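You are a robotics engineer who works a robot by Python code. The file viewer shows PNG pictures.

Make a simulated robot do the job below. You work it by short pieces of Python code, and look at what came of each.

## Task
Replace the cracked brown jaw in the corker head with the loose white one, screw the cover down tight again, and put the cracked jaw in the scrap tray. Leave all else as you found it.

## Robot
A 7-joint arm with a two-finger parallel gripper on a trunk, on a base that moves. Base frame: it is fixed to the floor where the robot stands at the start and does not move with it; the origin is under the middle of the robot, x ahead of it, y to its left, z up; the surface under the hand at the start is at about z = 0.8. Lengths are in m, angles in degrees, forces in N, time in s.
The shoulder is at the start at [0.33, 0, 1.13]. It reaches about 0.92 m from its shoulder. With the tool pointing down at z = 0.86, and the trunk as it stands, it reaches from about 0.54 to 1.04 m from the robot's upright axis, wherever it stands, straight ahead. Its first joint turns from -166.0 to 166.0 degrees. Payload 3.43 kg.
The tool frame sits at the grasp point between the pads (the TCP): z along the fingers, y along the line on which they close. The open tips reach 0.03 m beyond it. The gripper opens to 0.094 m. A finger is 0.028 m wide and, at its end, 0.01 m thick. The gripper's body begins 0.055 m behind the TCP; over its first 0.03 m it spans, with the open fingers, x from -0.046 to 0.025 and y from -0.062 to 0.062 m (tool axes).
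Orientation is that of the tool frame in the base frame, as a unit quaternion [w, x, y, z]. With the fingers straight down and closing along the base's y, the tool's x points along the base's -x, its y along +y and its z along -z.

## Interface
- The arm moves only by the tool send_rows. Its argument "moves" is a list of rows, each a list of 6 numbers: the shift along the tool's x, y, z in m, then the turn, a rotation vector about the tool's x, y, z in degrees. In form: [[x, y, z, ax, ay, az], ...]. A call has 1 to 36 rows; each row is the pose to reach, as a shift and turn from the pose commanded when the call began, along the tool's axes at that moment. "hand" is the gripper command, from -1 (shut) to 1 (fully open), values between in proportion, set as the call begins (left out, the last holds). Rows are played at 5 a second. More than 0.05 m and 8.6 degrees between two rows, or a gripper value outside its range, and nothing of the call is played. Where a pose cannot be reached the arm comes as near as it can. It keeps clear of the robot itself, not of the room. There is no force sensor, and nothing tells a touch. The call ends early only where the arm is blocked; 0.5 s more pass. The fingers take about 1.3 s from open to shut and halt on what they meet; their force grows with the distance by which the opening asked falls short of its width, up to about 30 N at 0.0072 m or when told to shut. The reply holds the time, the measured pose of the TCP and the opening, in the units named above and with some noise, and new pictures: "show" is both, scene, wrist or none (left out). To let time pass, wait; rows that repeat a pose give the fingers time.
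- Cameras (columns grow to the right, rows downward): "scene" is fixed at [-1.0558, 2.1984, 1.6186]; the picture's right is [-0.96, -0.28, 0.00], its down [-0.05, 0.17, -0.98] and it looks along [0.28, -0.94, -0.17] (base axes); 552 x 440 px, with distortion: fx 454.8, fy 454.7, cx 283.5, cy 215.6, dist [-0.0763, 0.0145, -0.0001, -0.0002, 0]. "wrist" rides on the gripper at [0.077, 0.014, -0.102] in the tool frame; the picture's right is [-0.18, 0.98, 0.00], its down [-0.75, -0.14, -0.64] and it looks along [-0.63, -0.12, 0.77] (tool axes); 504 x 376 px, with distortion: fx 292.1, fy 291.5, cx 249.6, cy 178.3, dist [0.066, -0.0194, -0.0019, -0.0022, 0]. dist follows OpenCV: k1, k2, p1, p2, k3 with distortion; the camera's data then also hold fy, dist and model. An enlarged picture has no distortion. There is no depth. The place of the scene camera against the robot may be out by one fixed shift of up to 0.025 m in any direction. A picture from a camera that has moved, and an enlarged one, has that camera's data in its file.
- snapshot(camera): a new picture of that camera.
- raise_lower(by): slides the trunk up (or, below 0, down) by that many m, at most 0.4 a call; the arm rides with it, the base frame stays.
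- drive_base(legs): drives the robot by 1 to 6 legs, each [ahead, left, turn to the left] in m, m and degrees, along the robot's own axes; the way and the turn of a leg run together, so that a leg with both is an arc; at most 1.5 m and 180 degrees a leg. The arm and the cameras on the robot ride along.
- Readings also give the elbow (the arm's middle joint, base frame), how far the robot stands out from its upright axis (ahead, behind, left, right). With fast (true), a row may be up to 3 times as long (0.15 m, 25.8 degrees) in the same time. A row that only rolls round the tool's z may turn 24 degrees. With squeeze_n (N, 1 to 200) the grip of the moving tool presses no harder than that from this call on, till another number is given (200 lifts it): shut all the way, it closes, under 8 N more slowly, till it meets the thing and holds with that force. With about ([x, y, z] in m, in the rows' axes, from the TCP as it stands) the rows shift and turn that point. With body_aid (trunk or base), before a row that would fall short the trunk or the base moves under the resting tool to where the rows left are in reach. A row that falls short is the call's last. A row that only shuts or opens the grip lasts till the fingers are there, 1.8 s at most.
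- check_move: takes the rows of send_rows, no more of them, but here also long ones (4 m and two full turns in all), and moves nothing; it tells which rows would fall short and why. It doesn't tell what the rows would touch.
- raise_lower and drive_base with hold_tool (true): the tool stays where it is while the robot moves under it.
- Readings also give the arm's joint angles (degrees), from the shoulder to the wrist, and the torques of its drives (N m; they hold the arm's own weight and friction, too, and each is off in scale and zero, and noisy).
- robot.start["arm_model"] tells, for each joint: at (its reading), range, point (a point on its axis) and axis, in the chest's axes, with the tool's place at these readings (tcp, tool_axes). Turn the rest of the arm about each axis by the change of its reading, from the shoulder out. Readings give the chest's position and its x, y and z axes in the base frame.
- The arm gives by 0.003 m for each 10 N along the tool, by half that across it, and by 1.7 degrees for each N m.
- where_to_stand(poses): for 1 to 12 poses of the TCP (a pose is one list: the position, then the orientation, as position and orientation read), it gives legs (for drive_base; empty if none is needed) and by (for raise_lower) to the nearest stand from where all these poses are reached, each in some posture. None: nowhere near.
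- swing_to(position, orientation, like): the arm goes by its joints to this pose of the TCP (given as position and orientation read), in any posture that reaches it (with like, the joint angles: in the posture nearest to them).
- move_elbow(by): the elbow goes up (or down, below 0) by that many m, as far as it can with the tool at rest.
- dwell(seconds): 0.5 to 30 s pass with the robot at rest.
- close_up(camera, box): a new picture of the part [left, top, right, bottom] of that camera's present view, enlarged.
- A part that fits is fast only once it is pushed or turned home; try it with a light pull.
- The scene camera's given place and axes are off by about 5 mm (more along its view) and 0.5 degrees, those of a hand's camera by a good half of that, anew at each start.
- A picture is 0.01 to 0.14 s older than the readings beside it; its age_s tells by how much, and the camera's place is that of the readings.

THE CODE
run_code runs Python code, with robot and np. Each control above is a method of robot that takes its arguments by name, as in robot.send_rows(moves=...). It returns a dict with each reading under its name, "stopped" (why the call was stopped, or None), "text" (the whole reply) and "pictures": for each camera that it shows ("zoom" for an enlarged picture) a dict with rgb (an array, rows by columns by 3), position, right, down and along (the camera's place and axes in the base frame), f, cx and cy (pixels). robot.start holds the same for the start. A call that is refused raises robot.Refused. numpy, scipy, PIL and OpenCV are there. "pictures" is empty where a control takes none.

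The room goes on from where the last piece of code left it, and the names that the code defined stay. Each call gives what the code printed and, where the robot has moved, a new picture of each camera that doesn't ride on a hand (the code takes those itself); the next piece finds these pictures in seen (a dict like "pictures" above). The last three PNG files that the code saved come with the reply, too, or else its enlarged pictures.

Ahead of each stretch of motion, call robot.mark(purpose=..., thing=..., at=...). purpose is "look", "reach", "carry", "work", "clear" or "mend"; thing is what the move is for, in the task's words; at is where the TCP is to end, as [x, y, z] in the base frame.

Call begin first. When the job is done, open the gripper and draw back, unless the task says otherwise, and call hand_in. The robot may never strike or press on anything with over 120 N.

Request:
begin()

```text
The code runs in /workdir/runs/start0.
clock: 0.0
position: [0.6531, -0.0684, 0.985]
orientation: [0.0, 0.0, 1.0, 0.0]
opening: 0.0939
joint angles: [-44.2, 75.7, 69.1, 124.6, -89.6, -115.2, -77.7]
joint torques: [-0.33, 14.17, -8.43, -0.13, -0.93, -0.04, 0.34]
elbow: [0.6164, 0.2291, 1.0518]
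trunk travel left (down, up): [-0.325, 0.285]
robot x, y, heading: [0.0007, 0.0009, -0.2]
stands out: [0.76, 0.45, 0.308, 0.29]
chest position: [0.3314, -0.0003, 1.1284]
chest axes: [[1.0, 0.0, -0.0002], [0.0, 1.0, -0.0001], [0.0002, 0.0001, 1.0]]
at 0 s; pictures: scene
```

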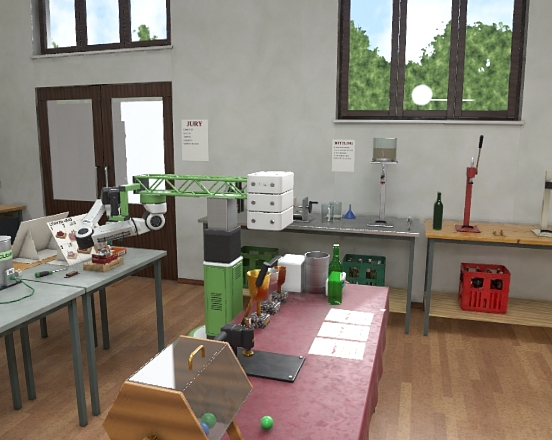

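```python
from PIL import Image
print(robot.start.keys())
print(robot.start['arm_model'])
def save(p,name,scale=1):
    im=Image.fromarray(p['rgb'])
    if scale!=1: im=im.resize((int(im.width*scale),int(im.height*scale)),Image.LANCZOS)
    im.save(name)
r=robot.snapshot(camera='wrist')
print(r['text'])
w0=r['pictures']['wrist']
print({k:v for k,v in w0.items() if k!='rgb'})
save(w0,'w0.png',2)
r=robot.close_up(camera='scene',box=[0,180,170,315])
print(r['text'])
save(r['pictures']['zoom'],'z0.png')
r=robot.close_up(camera='scene',box=[55,215,145,290])
save(r['pictures']['zoom'],'z1.png')
```

```text
dict_keys(['stopped', 'text', 'clock', 'position', 'orientation', 'opening', 'joint angles', 'joint torques', 'elbow', 'trunk travel left (down, up)', 'robot x, y, heading', 'stands out', 'chest position', 'chest axes', 'pictures', 'arm_model'])
{'at': [-44.23, 75.69, 69.08, 124.64, -89.58, -115.17, -77.66], 'range': [[-164.0, 164.0], [-66.0, 124.0], [-147.0, 147.0], [2.0, 147.0], [-164.0, 164.0], [-115.0, 115.0], [-172.0, 172.0]], 'point': [[-0.0002, -0.0001, 0.1003], [-0.0002, -0.0001, 0.0003], [0.0771, 0.0752, -0.0272], [0.2842, 0.2279, -0.0784], [0.3412, 0.1427, -0.0339], [0.3214, -0.0689, 0.0613], [0.3214, -0.0689, -0.0087]], 'axis': [[0.0002, 0.0001, -1.0], [0.6976, -0.7165, 0.0001], [0.6943, 0.676, -0.247], [0.0839, -0.4169, -0.9051], [0.1934, -0.8842, 0.4252], [-0.9769, -0.2137, -0.0002], [0.0002, 0.0001, -1.0]], 'slides': [False, False, False, False, False, False, False], 'tcp': [0.3214, -0.0689, -0.1437], 'tool_axes': [[-1.0, 0.0, -0.0002], [0.0, 1.0, 0.0001], [0.0002, 0.0001, -1.0]]}
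taken
{'position': array([ 0.5735, -0.053 ,  1.0863]), 'right': array([ 0.1828,  0.9831, -0.0015]), 'down': array([ 0.7541, -0.1392,  0.6418]), 'along': array([ 0.6308, -0.1184, -0.7669]), 'f': 292.1, 'cx': 249.6, 'cy': 178.3, 'fy': 291.5, 'dist': array([ 0.066 , -0.0194, -0.0019, -0.0022,  0.    ]), 'model': 'radial', 'age_s': 0.124}
3.09 times; it has an f, cx and cy of its own
at 0 s; pictures: w0.png, z0.png, z1.png
```

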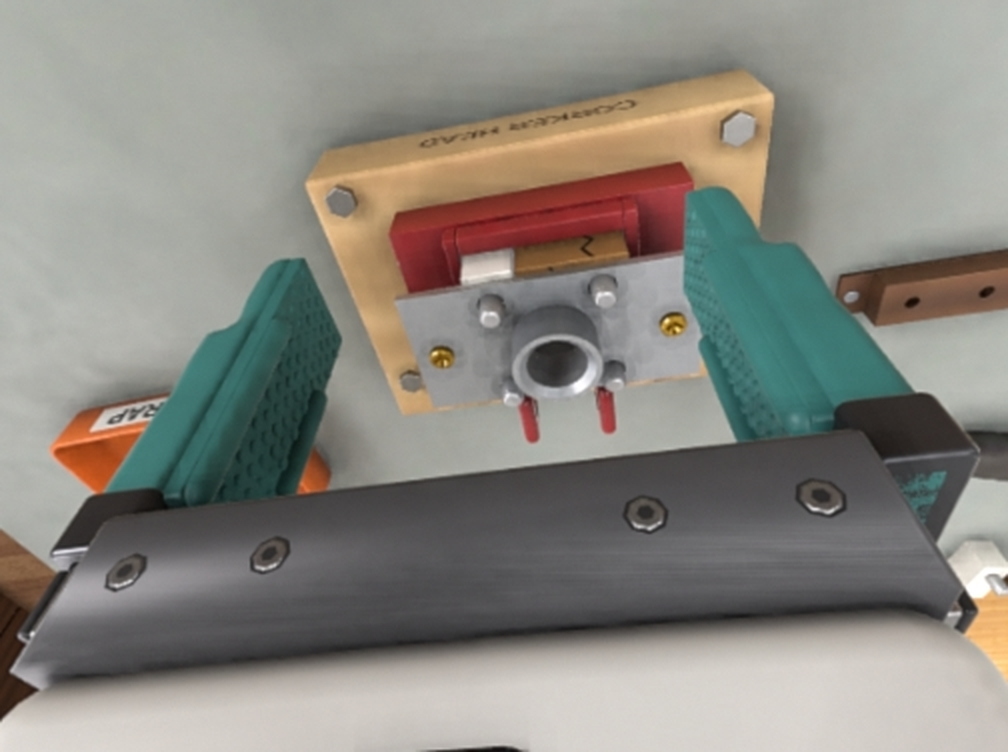

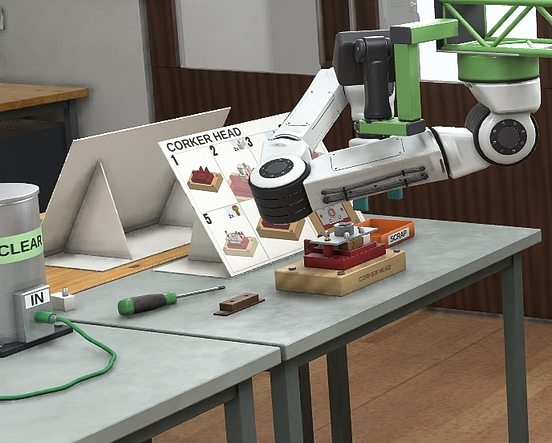

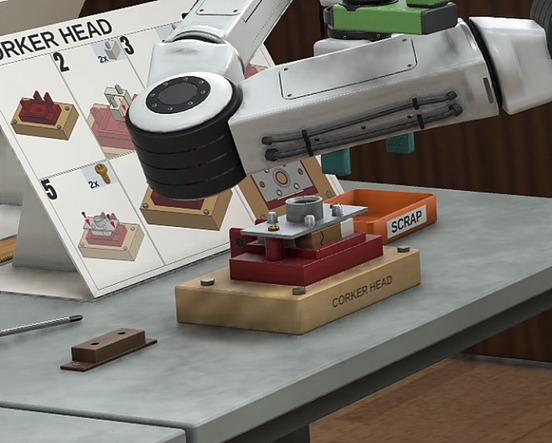

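```python
r=robot.close_up(camera='scene',box=[45,210,105,270])
save(r['pictures']['zoom'],'z0.png',1.6)
r=robot.close_up(camera='scene',box=[0,245,90,315])
save(r['pictures']['zoom'],'z1.png',1.6)
r=robot.close_up(camera='wrist',box=[180,70,370,230])
save(r['pictures']['zoom'],'z2.png',2)
print(r['text'])
print({k:v for k,v in r['pictures']['zoom'].items() if k!='rgb'})
```

```text
2.36 times; it has an f, cx and cy of its own
{'position': array([ 0.5735, -0.053 ,  1.0863]), 'right': array([ 0.1828,  0.9831, -0.0015]), 'down': array([ 0.7541, -0.1392,  0.6418]), 'along': array([ 0.6308, -0.1184, -0.7669]), 'f': 690.8, 'cx': 192.6, 'cy': 253.8, 'age_s': 0.124}
at 0 s; pictures: z0.png, z1.png, z2.png
```

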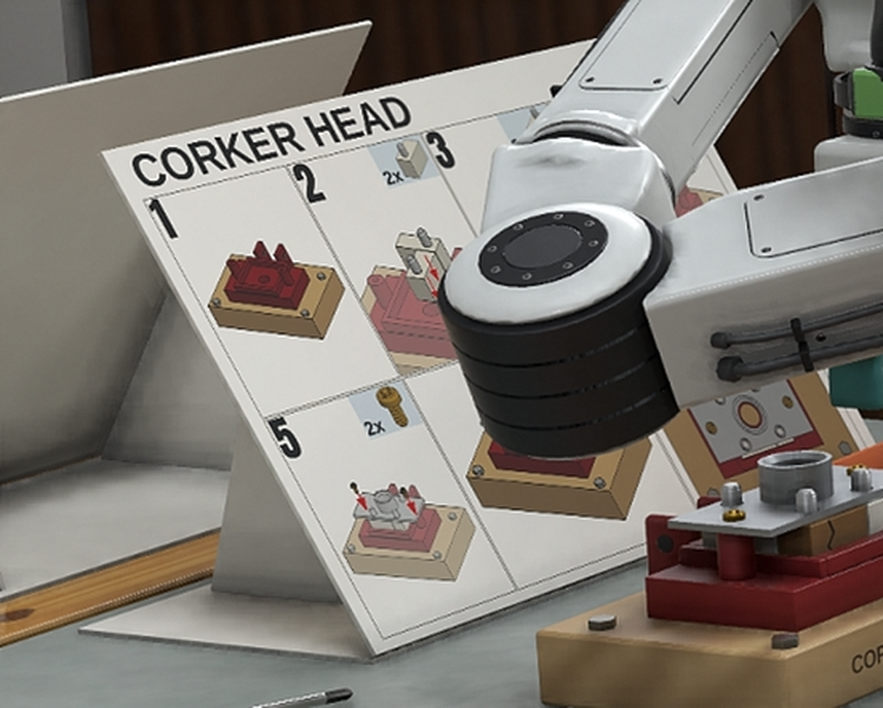

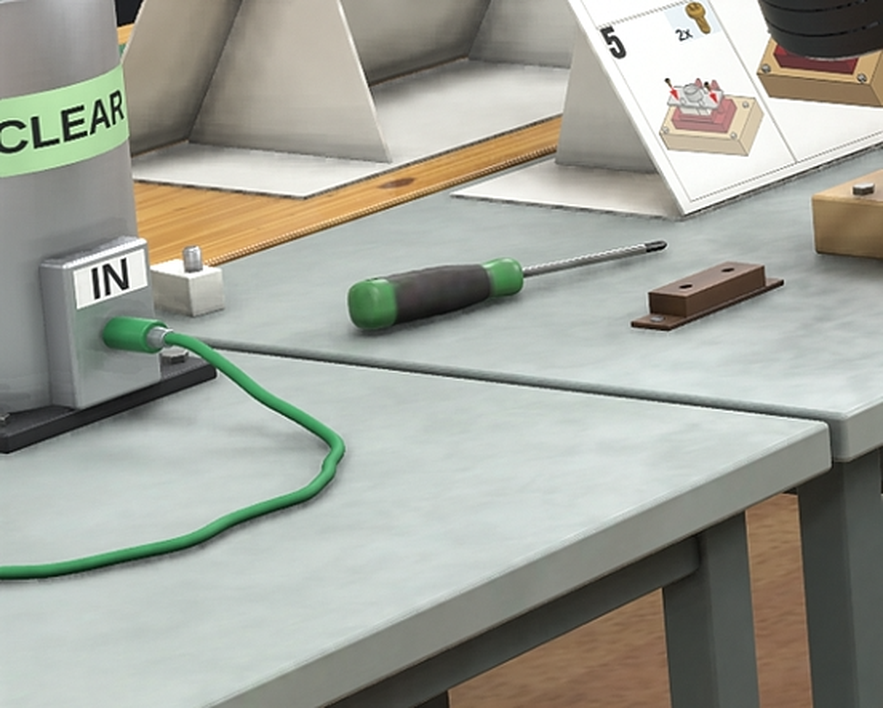

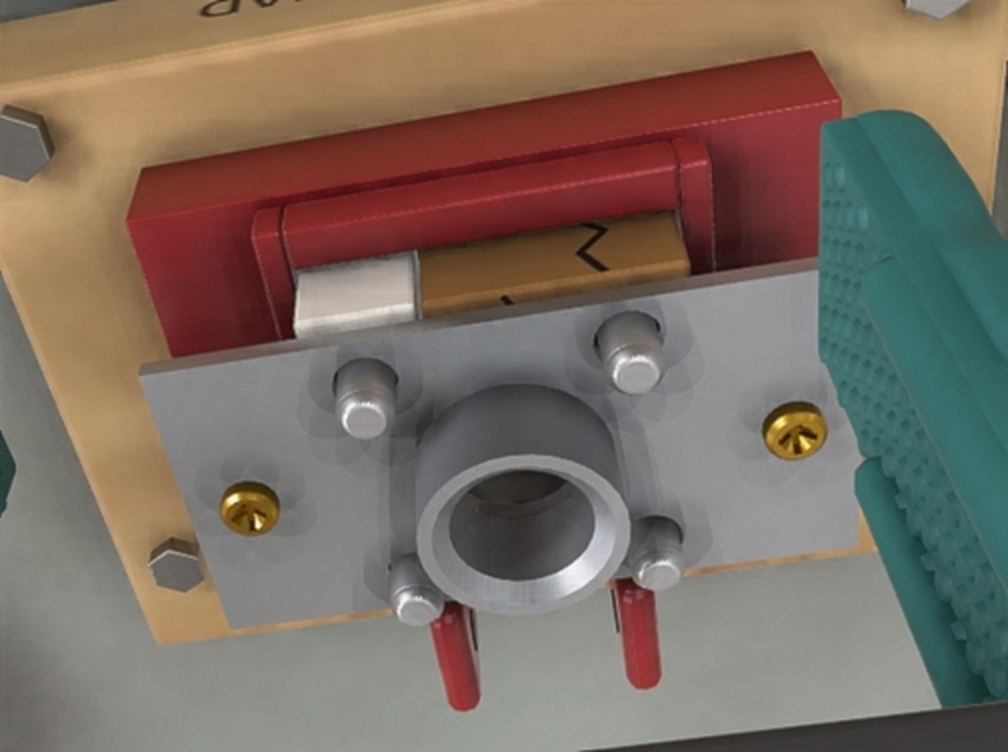

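```python
import cv2
from scipy.spatial.transform import Rotation as Rot
np.set_printoptions(precision=4,suppress=True,linewidth=150)
def Kd(p):
    K=np.array([[p['f'],0,p['cx']],[0,p.get('fy',p['f']),p['cy']],[0,0,1.]])
    d=np.array(p['dist'],float) if 'dist' in p and p['dist'] is not None else np.zeros(5)
    return K,d
def Rcam(p):
    R=np.array([p['right'],p['down'],p['along']],float).T
    u,s,vt=np.linalg.svd(R); return u@vt
def ray(p,u,v,s=1):
    if s!=1: u=(u+0.5)/s-0.5; v=(v+0.5)/s-0.5
    K,d=Kd(p)
    x=cv2.undistortPoints(np.array([[[u,v]]],float),K,d)[0,0]
    r=Rcam(p)@np.array([x[0],x[1],1.]); return np.array(p['position'],float),r/np.linalg.norm(r)
def onz(p,u,v,z,s=1):
    o,r=ray(p,u,v,s); return o+r*(z-o[2])/r[2]
def proj(p,X,s=1):
    K,d=Kd(p); X=np.atleast_2d(np.array(X,float))
    Xc=(X-p['position'])@Rcam(p)
    uv=cv2.projectPoints(Xc,np.zeros(3),np.zeros(3),K,d)[0][:,0]
    return (uv+0.5)*s-0.5
def tri(rays):
    A=np.zeros((3,3));b=np.zeros(3)
    for o,r in rays:
        M=np.eye(3)-np.outer(r,r);A+=M;b+=M@o
    X=np.linalg.solve(A,b)
    return X,[float(np.round(np.linalg.norm(np.cross(X-o,r)),5)) for o,r in rays]
zw0=r['pictures']['zoom']
zs0=robot.close_up(camera='scene',box=[45,210,105,270])['pictures']['zoom']
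zs1=robot.close_up(camera='scene',box=[0,245,90,315])['pictures']['zoom']
zs2=robot.close_up(camera='scene',box=[80,235,135,280])['pictures']['zoom']
save(zs2,'z0.png',2)
print(zs2['rgb'].shape,zw0['rgb'].shape)
print('screw L',tri([ray(zw0,795,430,2),ray(zs0,735,514,1.6)]))
print('screw R',tri([ray(zw0,250,508,2),ray(zs0,857,472,1.6)]))
print('boss',tri([ray(zw0,523,528,2),ray(zs0,795,459,1.6)]))
for n,(u,v,z) in dict(butt=(352,306,.814),tip=(665,245,.805),hl=(685,286,.815),hr=(728,268,.815),jaw=(190,272,.825),jawb=(190,316,.8),cardc=(683,218,.8),tcorner=(828,420,.8)).items():
    print(n,onz(zs1,u,v,z,1.6))
print('hole',onz(w0,912,302,.815,2),onz(w0,987,292,.815,2))
print('hole',tri([ray(w0,912,302,2),ray(zs1,728,268,1.6)]),tri([ray(w0,987,292,2),ray(zs1,685,286,1.6)]))
```

```text
(443, 552, 3) (376, 504, 3)
screw L (array([ 0.7345, -0.0047,  0.9108]), [0.01743, 0.01743])
screw R (array([ 0.7295, -0.0962,  0.9142]), [0.01624, 0.01624])
boss (array([ 0.7321, -0.0513,  0.9291]), [0.0177, 0.0177])
butt [1.0658 0.1928 0.814 ]
tip [0.9965 0.0038 0.805 ]
hl [0.8924 0.1013 0.815 ]
hr [0.8941 0.0614 0.815 ]
jaw [1.1938 0.1924 0.825 ]
jawb [1.185  0.2038 0.8   ]
cardc [ 1.0443 -0.0658  0.8   ]
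tcorner [0.6549 0.2549 0.8   ]
hole [0.7993 0.1349 0.815 ] [0.7999 0.1715 0.815 ]
hole (array([0.8077, 0.1378, 0.8323]), [0.01863, 0.01863]) (array([0.8086, 0.1743, 0.8314]), [0.01829, 0.01829])
at 0 s; pictures: z0.png
```

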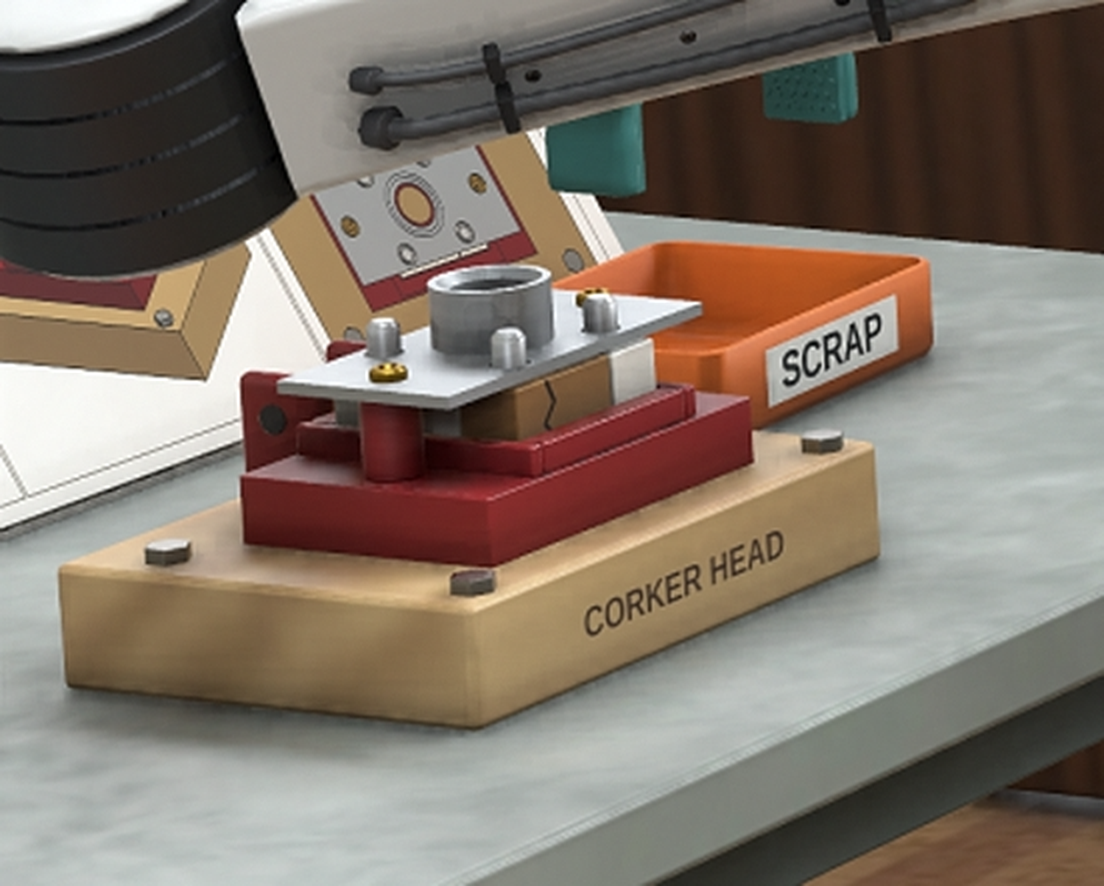

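```python
P=np.array(robot.start['position'])
for sy in (1,-1):
  for sx in (1,-1):
    for w in (0.047,0.057):
      print(sy,sx,w,proj(zs2,P+[sx*.014,sy*w,-.03],2))
print({k:v for k,v in zs2.items() if k!='rgb'})
print({k:v for k,v in robot.start['pictures']['scene'].items() if k!='rgb'})
```

```text
1 1 0.047 [[650.8426 265.0398]]
1 1 0.057 [[629.8448 272.7693]]
1 -1 0.047 [[728.8868 271.4128]]
1 -1 0.057 [[708.1034 279.1874]]
-1 1 0.047 [[841.2495 194.9487]]
-1 1 0.057 [[860.7924 187.7547]]
-1 -1 0.047 [[917.3298 200.9207]]
-1 -1 0.057 [[936.6692 193.6863]]
{'position': array([-1.0558,  2.1984,  1.6186]), 'right': array([-0.9592, -0.2826,  0.    ]), 'down': array([-0.0493,  0.1673, -0.9847]), 'along': array([ 0.2783, -0.9445, -0.1744]), 'f': 4384.1, 'cx': 1995.0, 'cy': -188.8, 'age_s': 0.127}
{'position': array([-1.0558,  2.1984,  1.6186]), 'right': array([-0.9592, -0.2826,  0.    ]), 'down': array([-0.0493,  0.1673, -0.9847]), 'along': array([ 0.2783, -0.9445, -0.1744]), 'f': 454.8, 'cx': 283.5, 'cy': 215.6, 'fy': 454.7, 'dist': array([-0.0763,  0.0145, -0.0001, -0.0002,  0.    ]), 'model': 'radial', 'age_s': 0.127}
at 0 s; pictures: none, as the robot has not moved
```

```python
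d=(P-zs2['position'])@Rcam(zs2)[:,2]
SOFF=Rcam(zs2)@np.array([78,80,0])/(2*zs2['f'])*d
print(d,SOFF)
def fix(p):
    q=dict(p); q['position']=np.array(p['position'])+SOFF; return q
a0,a1,a2=fix(zs0),fix(zs1),fix(zs2)
print('screw L',tri([ray(zw0,795,430,2),ray(a2,388,370,2)]))
print('screw R',tri([ray(zw0,250,508,2),ray(a2,591,294,2)]))
print('boss',tri([ray(zw0,523,528,2),ray(a2,489,279,2)]))
print('pin brown',tri([ray(zw0,636,372,2),ray(a2,508,330,2)]))
print('pin 2',tri([ray(zw0,364,418,2),ray(a2,599,297,2)]))
print('pin 3',tri([ray(zw0,659,570,2),ray(a2,384,321,2)]))
print('bolt',tri([ray(w0,739,129,2),ray(a2,473,577,2)]),tri([ray(w0,340,202,2),ray(a2,822,436,2)]))
print('base corner bottom',tri([ray(w0,743,69,2),ray(a2,478,728,2)]),tri([ray(w0,327,151,2),ray(a2,879,555,2)]))
print('base corner top',tri([ray(w0,774,93,2),ray(a2,478,610,2)]),tri([ray(w0,306,182,2),ray(a2,877,445,2)]))
print('hole',tri([ray(w0,912,302,2),ray(a1,728,268,1.6)]),tri([ray(w0,987,292,2),ray(a1,685,286,1.6)]))
for n,(u,v,z) in dict(butt=(352,306,.814),tip=(665,245,.805),hl=(685,286,.815),hr=(728,268,.815),jaw=(190,272,.825),jawb=(190,316,.8),cardc=(683,218,.8),tcorner=(828,420,.8)).items():
    print(n,onz(a1,u,v,z,1.6))
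```

```text
2.727137722382903 [-0.0245 -0.0027 -0.0245]
screw L (array([ 0.7284, -0.0093,  0.894 ]), [0.00101, 0.00101])
screw R (array([ 0.7284, -0.1064,  0.8943]), [0.00126, 0.00126])
boss (array([ 0.7277, -0.0578,  0.911 ]), [0.00126, 0.00126])
pin brown (array([ 0.7053, -0.0364,  0.9019]), [0.00075, 0.00075])
pin 2 (array([ 0.7065, -0.0813,  0.9014]), [0.00058, 0.00058])
pin 3 (array([ 0.75  , -0.0352,  0.9016]), [0.00089, 0.00089])
bolt (array([0.6738, 0.0269, 0.8428]), [0.00059, 0.00059]) (array([ 0.6738, -0.1433,  0.8425]), [0.00051, 0.00051])
base corner bottom (array([0.6649, 0.0404, 0.7999]), [0.00062, 0.00062]) (array([ 0.6649, -0.1558,  0.8001]), [0.00021, 0.00021])
base corner top (array([0.6633, 0.0402, 0.8375]), [0.00052, 0.00052]) (array([ 0.6643, -0.157 ,  0.8366]), [0.00013, 0.00013])
hole (array([0.7991, 0.1343, 0.8179]), [0.00173, 0.00173]) (array([0.7996, 0.1708, 0.8173]), [0.00137, 0.00137])
butt [0.9767 0.2511 0.814 ]
tip [0.9102 0.0672 0.805 ]
hl [0.8085 0.1626 0.815 ]
hr [0.8101 0.1239 0.815 ]
jaw [1.0999 0.2517 0.825 ]
jawb [1.0934 0.2608 0.8   ]
cardc [ 0.957  -0.0007  0.8   ]
tcorner [0.5792 0.3104 0.8   ]
at 0 s; pictures: none, as the robot has not moved
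```

```python
AM=robot.start['arm_model']
q0=np.array(AM['at']); AX=np.array(AM['axis']); AX/=np.linalg.norm(AX,axis=1)[:,None]; PT=np.array(AM['point'])
RNG=np.array(AM['range'])
def fk(q,chest):
    R=np.eye(3);t=np.zeros(3);pts=[]
    for i in range(7):
        pts.append(R@PT[i]+t+chest)
        Ri=Rot.from_rotvec(AX[i]*np.radians(q[i]-q0[i])).as_matrix()
        t=R@(PT[i]-Ri@PT[i])+t; R=R@Ri
    return R@np.array(AM['tcp'])+t+chest, R@np.array(AM['tool_axes']).T, np.array(pts)
def q2R(q): return Rot.from_quat([q[1],q[2],q[3],q[0]]).as_matrix()
def R2q(R):
    x,y,z,w=Rot.from_matrix(R).as_quat(); return [float(w),float(x),float(y),float(z)]
def Rz(a): return Rot.from_euler('z',a,degrees=True).as_matrix()
def Ry(a): return Rot.from_euler('y',a,degrees=True).as_matrix()
def Rx(a): return Rot.from_euler('x',a,degrees=True).as_matrix()
def down(yaw,lean=0):
    # tool x heading = yaw; lean>0: body leans toward tool +x (camera side lower)
    R=Rz(yaw)@np.array([[1,0,0],[0,-1,0],[0,0,-1.]])
    return R@Ry(-lean)
print(down(180), down(180,30))
from scipy.optimize import least_squares
def ik(p,R,chest,qs,w=1e-4):
    def f(q):
        a,b,_=fk(q,chest)
        return np.r_[(a-p)*10,Rot.from_matrix(b@R.T).as_rotvec()*2,(q-qs)*w]
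    s=least_squares(f,np.clip(qs,RNG[:,0]+.01,RNG[:,1]-.01),bounds=(RNG[:,0],RNG[:,1]))
    return s.x,np.linalg.norm(s.fun[:6])
C0=np.array(robot.start['chest position'])
for dc in ([0,0,0],[0,0,.15],[0,0,.25],[.12,0,.15],[.12,.08,.15],[.12,0,.25],[.15,.0,.1]):
    print(dc)
    for n,p,R in (('screwL',[.728,-.009,1.05],down(180)),('screwR',[.728,-.106,1.05],down(180)),('holder',[.8,.15,.98],down(180)),('sd',[.96,.23,.83],down(70,30)),('jaw',[1.09,.26,.84],down(180)),('cover',[.728,-.058,.925],down(180))):
        q,e=ik(np.array(p),R,C0+dc,q0)
        print('  ',n,q.round(0),round(e,3),fk(q,C0+dc)[2][3].round(2))
for n,(u,v,z) in dict(devcorner=(215,378,.8),dev2=(5,450,.8),cardfoot=(452,196,.8)).items():
    print(n,onz(a1,u,v,z,1.6))
print(robot.where_to_stand(poses=[[1.09,.26,.84]+R2q(down(180)),[.728,-.106,1.05]+R2q(down(180))])['text'])
```

```text
[[-1.  0.  0.]
 [ 0.  1.  0.]
 [ 0.  0. -1.]] [[-0.866  0.     0.5  ]
 [ 0.     1.    -0.   ]
 [-0.5    0.    -0.866]]
[0, 0, 0]
   screwL [ -50.   85.   65.  109.  -94. -115.  -59.] 0.0 [0.6  0.26 1.11]
   screwR [ -35.   85.   65.  106.  -92. -115.  -71.] 0.0 [0.66 0.18 1.11]
   holder [ -63.   81.   70.   92.  -81. -110.  -26.] 0.0 [0.53 0.31 1.08]
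   sd [ -34.   83.  145.    9. -164.  -92.  140.] 0.313 [0.65 0.18 1.05]
   jaw [-13.  84. -97.  23.  90. -70.  37.] 0.631 [0.68 0.12 1.09]
   cover [ -46.   73.   76.  112.  -79. -109.  -62.] 0.0 [0.61 0.23 1.03]
[0, 0, 0.15]
   screwL [ -54.   72.   79.  113.  -77. -107.  -55.] 0.0 [0.57 0.27 1.17]
   screwR [ -40.   72.   78.  110.  -76. -107.  -67.] 0.0 [0.63 0.2  1.17]
   holder [-66.  72.  85.  91. -72. -96. -23.] 0.0 [0.51 0.31 1.17]
   sd [ -21.   72. -114.   23.   90.  -82.  157.] 0.494 [0.65 0.15 1.15]
   jaw [ -13.   73. -104.   23.   90.  -54.   40.] 0.869 [0.67 0.11 1.16]
   cover [-51.  65.  93. 108. -65. -95. -57.] 0.0 [0.57 0.23 1.12]
[0, 0, 0.25]
   screwL [-57.  67.  91. 110. -68. -97. -51.] 0.0 [0.55 0.27 1.23]
   screwR [-42.  65.  89. 107. -66. -98. -63.] 0.0 [0.61 0.2  1.22]
   holder [-66.  66.  93.  85. -67. -85. -21.] 0.0 [0.5  0.29 1.23]
   sd [ -20.   65. -119.   23.   90.  -69.  160.] 0.781 [0.63 0.14 1.21]
   jaw [ -13.   67. -110.   23.   90.  -43.   44.] 1.158 [0.65 0.11 1.22]
   cover [-51.  60. 102.  99. -58. -84. -53.] 0.0 [0.56 0.22 1.18]
[0.12, 0, 0.15]
   screwL [ -63.   68.   82.  135.  -79. -111.  -69.] 0.0 [0.64 0.29 1.14]
   screwR [ -42.   67.   81.  132.  -78. -112.  -85.] 0.0 [0.73 0.2  1.14]
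   holder [-83.  71.  91. 114. -72. -97. -31.] 0.0 [0.53 0.34 1.16]
   sd [-48.  62.  73.  23. -84. -92. 138.] 0.0 [0.7  0.22 1.11]
   jaw [-16.  72. -97.  23.  88. -69.  41.] 0.079 [0.78 0.13 1.16]
   cover [-59.  64. 103. 129. -62. -97. -71.] 0.0 [0.65 0.26 1.11]
[0.12, 0.08, 0.15]
   screwL [ -46.   67.   81.  133.  -79. -112.  -83.] 0.0 [0.72 0.3  1.14]
   screwR [ -27.   68.   79.  125.  -77. -111.  -94.] 0.0 [0.78 0.2  1.15]
   holder [-73.  69.  91. 119. -71. -99. -45.] 0.0 [0.59 0.4  1.15]
   sd [-52.  57.  76.  43. -83. -90. 122.] 0.0 [0.67 0.31 1.08]
   jaw [-24.  68.  43.   7. -42. -73.  19.] 0.002 [0.79 0.2  1.17]
   cover [ -43.   60.   98.  125.  -61. -101.  -81.] 0.0 [0.71 0.27 1.09]
[0.12, 0, 0.25]
   screwL [-68.  67. 101. 132. -66. -97. -64.] 0.0 [0.61 0.3  1.23]
   screwR [ -48.   62.   97.  128.  -64. -102.  -79.] 0.0 [0.7  0.22 1.2 ]
   holder [-83.  69. 105. 108. -66. -83. -29.] 0.0 [0.53 0.34 1.24]
   sd [ -25.   62. -113.   23.   89.  -81.  164.] 0.124 [0.73 0.16 1.19]
   jaw [ -16.   65. -104.   23.   90.  -55.   43.] 0.366 [0.76 0.13 1.21]
   cover [-60.  62. 116. 119. -53. -84. -69.] 0.0 [0.64 0.26 1.19]
[0.15, 0.0, 0.1]
   screwL [ -60.   71.   74.  140.  -90. -115.  -77.] 0.0 [0.69 0.29 1.12]
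   screwR [ -38.   72.   74.  136.  -88. -114.  -95.] 0.0 [0.78 0.19 1.12]
   holder [ -86.   71.   84.  121.  -76. -104.  -33.] 0.0 [0.55 0.35 1.11]
   sd [-61.  61.  76.  47. -84. -97. 125.] 0.0 [0.67 0.27 1.06]
   jaw [-41.  72.  77.  26. -71. -79.  15.] 0.0 [0.77 0.21 1.12]
   cover [ -58.   64.   97.  137.  -67. -104.  -77.] 0.0 [0.69 0.26 1.06]
devcorner [0.9787 0.3506 0.8   ]
dev2 [0.9866 0.4831 0.8   ]
cardfoot [1.1466 0.0004 0.8   ]
legs: [[0.225, 0.075, 0.0]]
by: 0.0
at 0 s; pictures: scene
```

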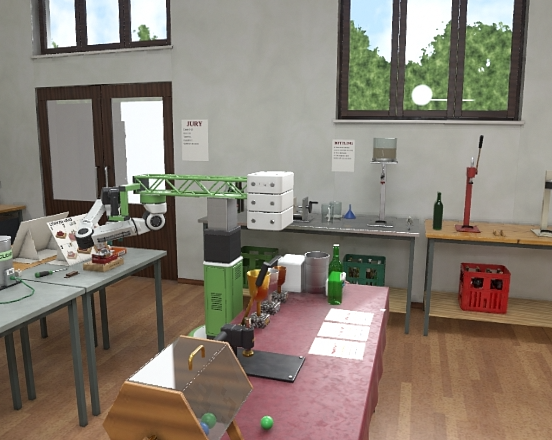

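```python
zs3=robot.close_up(camera='scene',box=[30,262,75,292])['pictures']['zoom']
save(zs3,'z0.png',2)
zs4=robot.close_up(camera='scene',box=[130,160,330,400])['pictures']['zoom']
save(zs4,'z1.png',1.6)
zs5=robot.close_up(camera='wrist',box=[404,200,504,330])['pictures']['zoom']
save(zs5,'z2.png',1.6)
```

```text
at 0 s; pictures: z0.png, z1.png, z2.png
```

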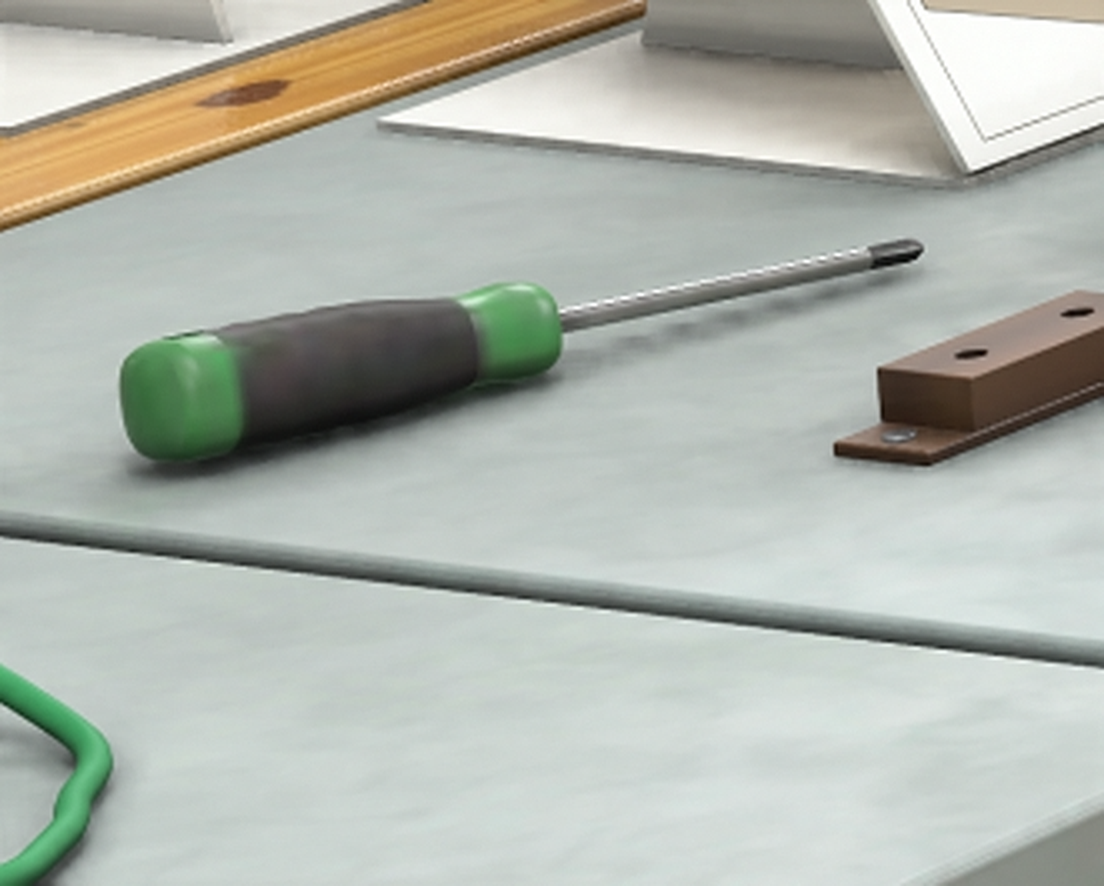

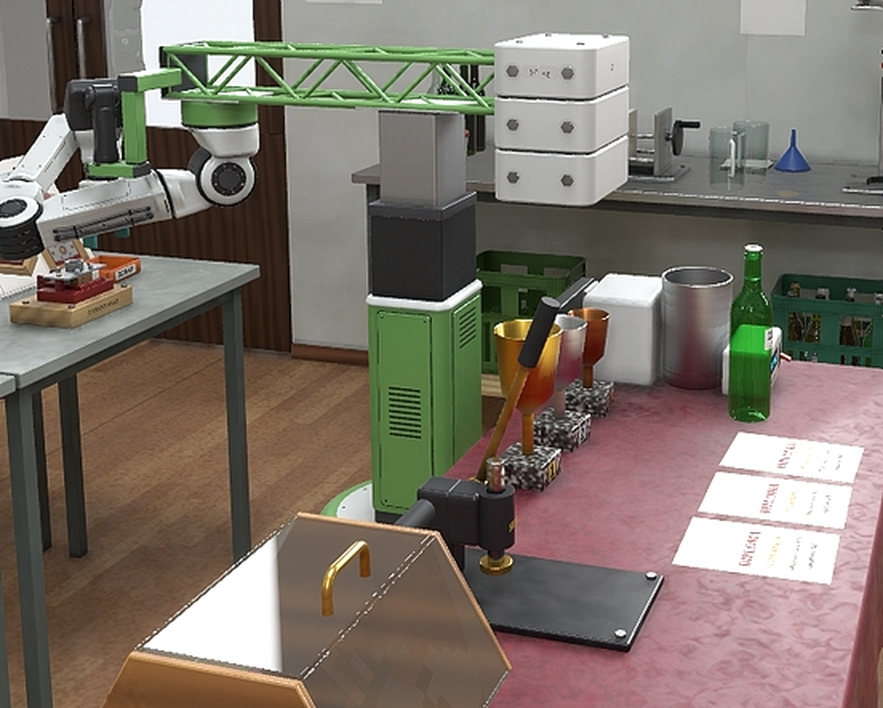

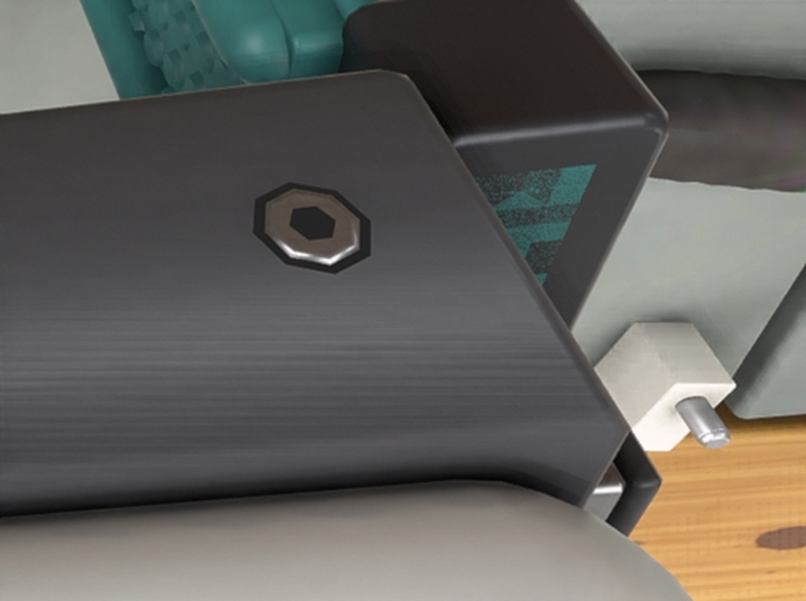

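```python
a3=fix(zs3)
print(a3['f'])
b=onz(a3,160,405,.814,2); t=onz(a3,922,247,.814,2); c=onz(a3,555,322,.814,2)
print(b,c,t,np.linalg.norm(b-t),np.linalg.norm(b-c),np.degrees(np.arctan2(*(b-t)[1::-1])))
dist=np.linalg.norm(b-a3['position']); print('mm per px',dist/a3['f']/2*1000)
print('jaw pin',tri([ray(zs5,714,437,1.6),ray(a1,192,249,1.6)]))
print('jaw corner',tri([ray(zs5,735,386,1.6),ray(a1,195,279,1.6)]))
print('handle edge wrist',onz(zs5,720,70,.814,1.6),onz(zs5,720,186,.82,1.6))
# elbow-up postures
def elbow_family(p,R,chest,qs):
    out=[]
    for q3 in range(10,131,20):
        def f(q):
            a,b,_=fk(q,chest)
            return np.r_[(a-p)*10,Rot.from_matrix(b@R.T).as_rotvec()*2,(q[2]-q3)*.01,(q-qs)*1e-5]
        s=least_squares(f,qs,bounds=(RNG[:,0]-1,RNG[:,1]+1))
        out.append((s.x.round(0),round(np.linalg.norm(s.fun[:6]),3),fk(s.x,chest)[2][3].round(2)))
    return out
for dc in ([.15,.04,.15],[.15,.04,.27]):
  for n,p,R in (('screwL',[.728,-.009,1.05],down(180)),('sd',[.96,.23,.83],down(70,35))):
    print(dc,n)
    for o in elbow_family(np.array(p),R,C0+dc,q0): print('   ',*o)
```

```text
5226.8
[0.9679 0.2507 0.814 ] [0.9279 0.1685 0.814 ] [0.8875 0.0897 0.814 ] 0.1799890327213978 0.09142139117465191 63.449009480988
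mm per px 0.28031764508958307
jaw pin (array([1.09  , 0.2564, 0.84  ]), [0.00219, 0.00219])
jaw corner (array([1.0791, 0.267 , 0.8263]), [0.00061, 0.00061])
handle edge wrist [0.9204 0.2186 0.814 ] [0.968  0.2302 0.82  ]
[0.15, 0.04, 0.15] screwL
    [ -55.   62.   78.  140.  -80. -116.  -79.] 0.143 [0.7  0.29 1.11]
    [ -55.   62.   78.  140.  -80. -116.  -79.] 0.102 [0.7  0.29 1.11]
    [ -55.   63.   79.  140.  -79. -116.  -80.] 0.062 [0.7  0.29 1.12]
    [ -55.   63.   80.  140.  -79. -116.  -80.] 0.021 [0.7  0.29 1.12]
    [-55.  81.  90. 140. -84. -97. -84.] 0.0 [0.72 0.32 1.22]
    [-49. 116. 110. 140. -93. -58. -85.] 0.0 [0.73 0.27 1.43]
    [-44. 125. 119. 139. -97. -46. -83.] 0.036 [0.73 0.23 1.48]
[0.15, 0.04, 0.15] sd
    [ -40.   41.   10.   47.  -29. -115.  138.] 0.0 [0.69 0.21 1.02]
    [ -47.   44.   30.   44.  -45. -110.  133.] 0.0 [0.69 0.23 1.04]
    [ -52.   49.   50.   42.  -62. -104.  130.] 0.0 [0.69 0.26 1.05]
    [-56.  55.  70.  40. -80. -97. 128.] 0.0 [0.69 0.28 1.08]
    [-57.  61.  90.  40. -99. -89. 128.] 0.0 [0.69 0.29 1.1 ]
    [ -56.   68.  110.   42. -119.  -82.  130.] 0.0 [0.7  0.3  1.13]
    [ -54.   76.  130.   45. -141.  -74.  135.] 0.0 [0.71 0.31 1.16]
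[0.15, 0.04, 0.27] screwL
    [ -68.   46.   94.  133.  -55. -116.  -59.] 0.188 [0.61 0.27 1.14]
    [ -69.   46.   95.  134.  -54. -116.  -59.] 0.147 [0.61 0.27 1.14]
    [ -69.   45.   96.  134.  -53. -116.  -59.] 0.105 [0.61 0.27 1.14]
    [ -70.   45.   97.  135.  -53. -116.  -59.] 0.063 [0.61 0.27 1.13]
    [ -71.   45.   98.  136.  -51. -116.  -59.] 0.019 [0.6  0.27 1.13]
    [-57.  75. 110. 134. -65. -87. -80.] 0.0 [0.7  0.32 1.29]
    [-37. 105. 130. 134. -72. -51. -98.] 0.0 [0.79 0.23 1.47]
[0.15, 0.04, 0.27] sd
    [-37.  51.   9.   7. -28. -86. 151.] 0.12 [0.73 0.22 1.19]
    [-37.  53.  30.   4. -48. -84. 151.] 0.126 [0.74 0.22 1.2 ]
    [-37.  54.  50.   2. -68. -83. 152.] 0.129 [0.75 0.2  1.2 ]
    [-37.  54.  70.   1. -89. -82. 152.] 0.129 [0.75 0.2  1.19]
    [ -37.   54.   90.    2. -108.  -82.  152.] 0.129 [0.74 0.19 1.18]
    [ -38.   55.  110.    3. -128.  -81.  152.] 0.127 [0.74 0.19 1.17]
    [ -39.   56.  130.    6. -148.  -80.  151.] 0.122 [0.73 0.2  1.17]
at 0 s; pictures: none, as the robot has not moved
```

```python
robot.mark(purpose='reach',thing='screwdriver',at=[0.803,-0.028,1.135])
r=robot.raise_lower(by=0.15)
print(r['text'])
r=robot.drive_base(legs=[[0.15,0.04,0]])
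print(r['text'])
w1=robot.snapshot(camera='wrist')['pictures']['wrist']
save(w1,'z0.png',2)
zs6=robot.close_up(camera='scene',box=[45,208,115,272])['pictures']['zoom']
save(zs6,'z1.png',2)
zs7=robot.close_up(camera='scene',box=[20,130,170,260])['pictures']['zoom']
save(zs7,'z2.png',2)
```

```text
clock: 2.5
position: [0.6518, -0.0677, 1.1345]
orientation: [0.0, 0.0, 1.0, 0.0]
opening: 0.0939
joint angles: [-44.3, 75.6, 69.1, 124.6, -89.5, -115.1, -77.5]
joint torques: [0.14, 14.21, -8.69, -0.86, -1.04, -0.14, 0.28]
elbow: [0.6113, 0.2263, 1.201]
trunk travel left (down, up): [-0.475, 0.135]
robot x, y, heading: [0.0007, 0.0009, -0.2]
stands out: [0.761, 0.45, 0.308, 0.29]
chest position: [0.3306, -0.0009, 1.281]
chest axes: [[1.0, 0.0, -0.0002], [0.0, 1.0, -0.0001], [0.0002, 0.0001, 1.0]]
clock: 4.6
position: [0.8032, -0.0281, 1.1343]
orientation: [0.0, 0.001, 1.0, 0.0]
opening: 0.0939
joint angles: [-44.3, 75.6, 69.1, 124.6, -89.5, -115.2, -77.6]
joint torques: [-0.48, 14.28, -8.53, -0.17, -0.97, -0.03, 0.24]
elbow: [0.7654, 0.2665, 1.2021]
trunk travel left (down, up): [-0.475, 0.135]
robot x, y, heading: [0.1506, 0.041, 0.1]
stands out: [0.761, 0.45, 0.324, 0.326]
chest position: [0.4828, 0.041, 1.2794]
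chest axes: [[1.0, -0.0013, -0.0003], [0.0013, 1.0, -0.0001], [0.0003, 0.0001, 1.0]]
at 5 s; pictures: scene, z0.png, z1.png, z2.png
```

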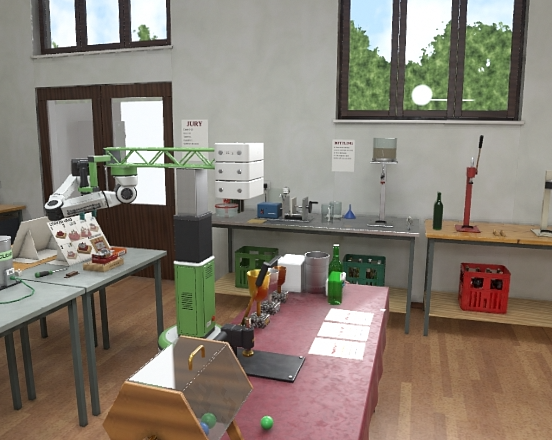

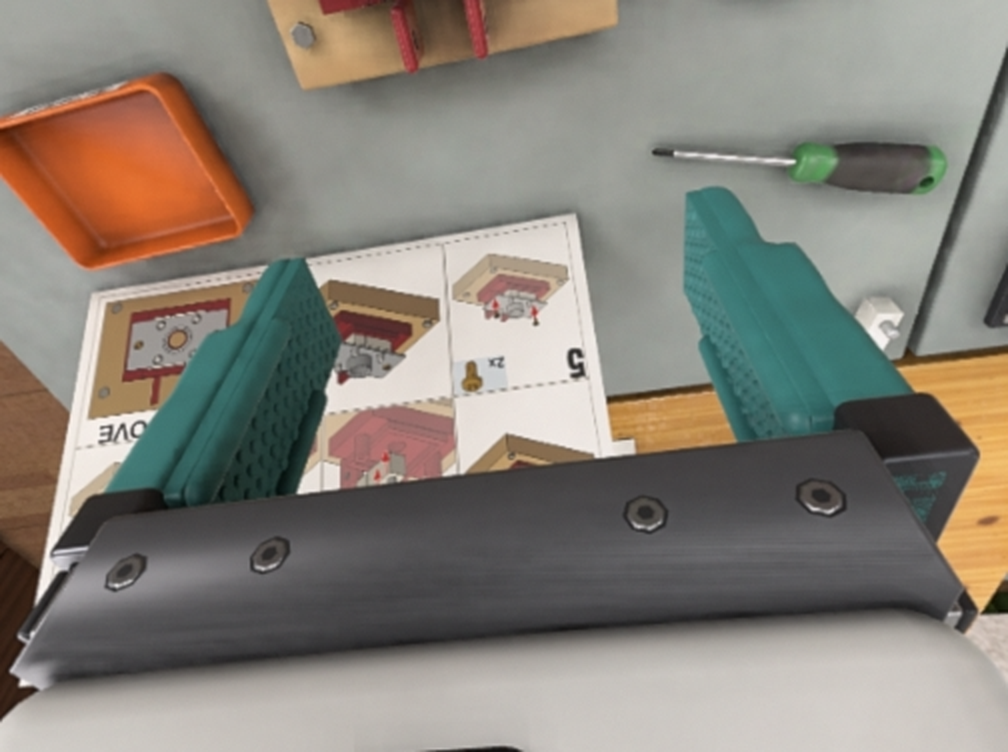

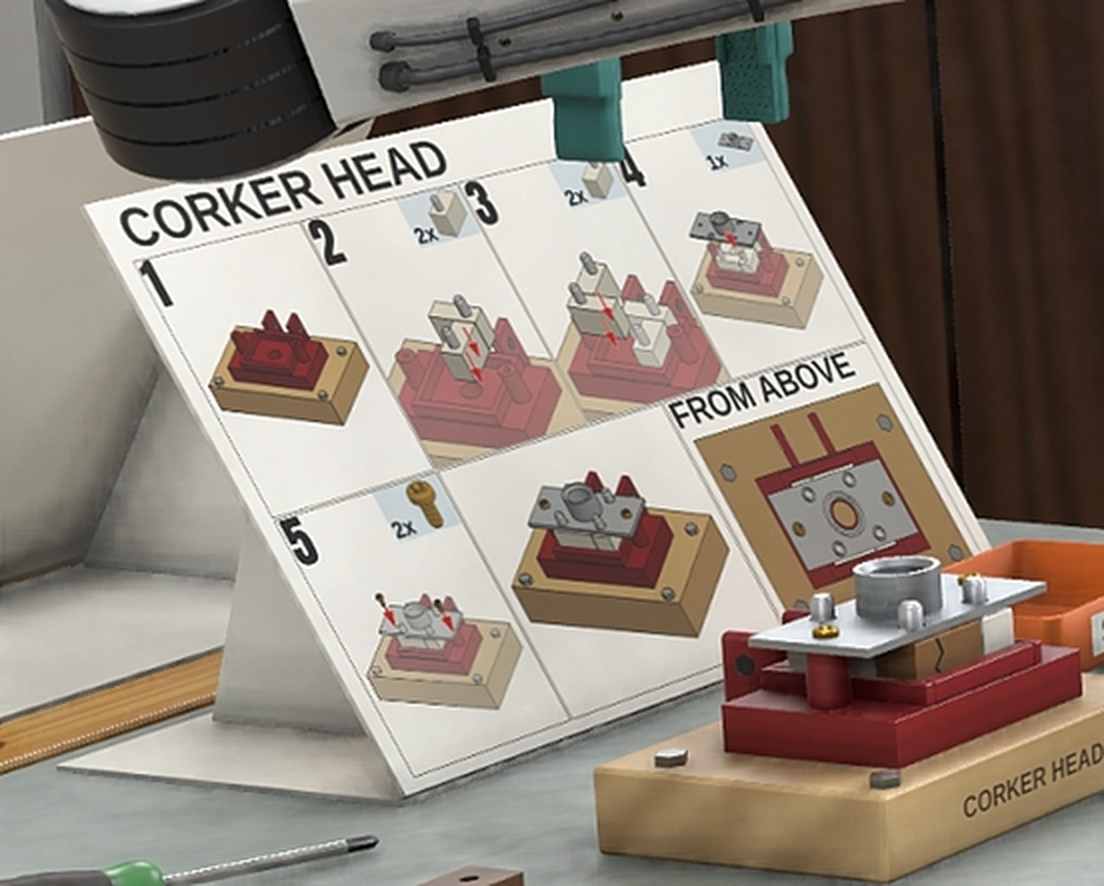

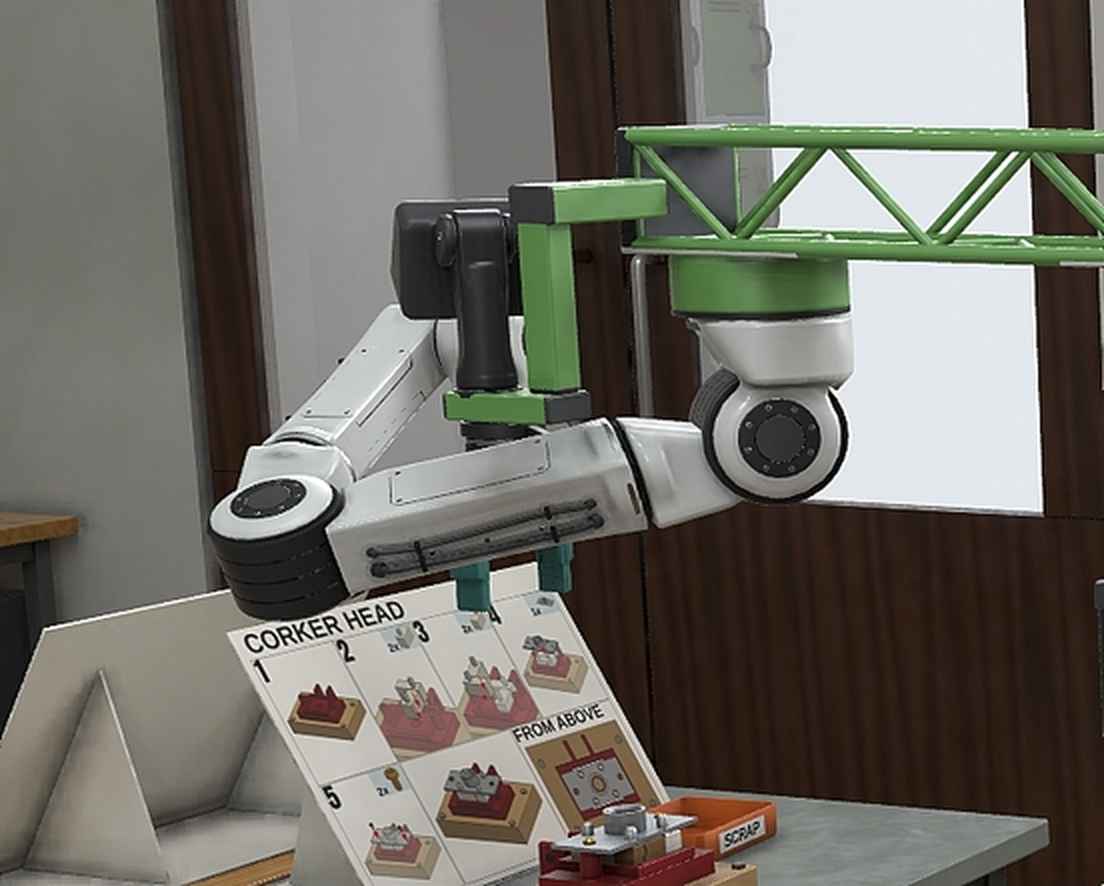

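```python
z=robot.close_up(camera='scene',box=[64,218,100,246])['pictures']['zoom']; save(z,'z0.png',2)
zw1=robot.close_up(camera='wrist',box=[315,40,485,130])['pictures']['zoom']; save(zw1,'z1.png',2)
zw2=robot.close_up(camera='wrist',box=[400,130,484,193])['pictures']['zoom']; save(zw2,'z2.png',2)
```

```text
at 5 s; pictures: z0.png, z1.png, z2.png
```

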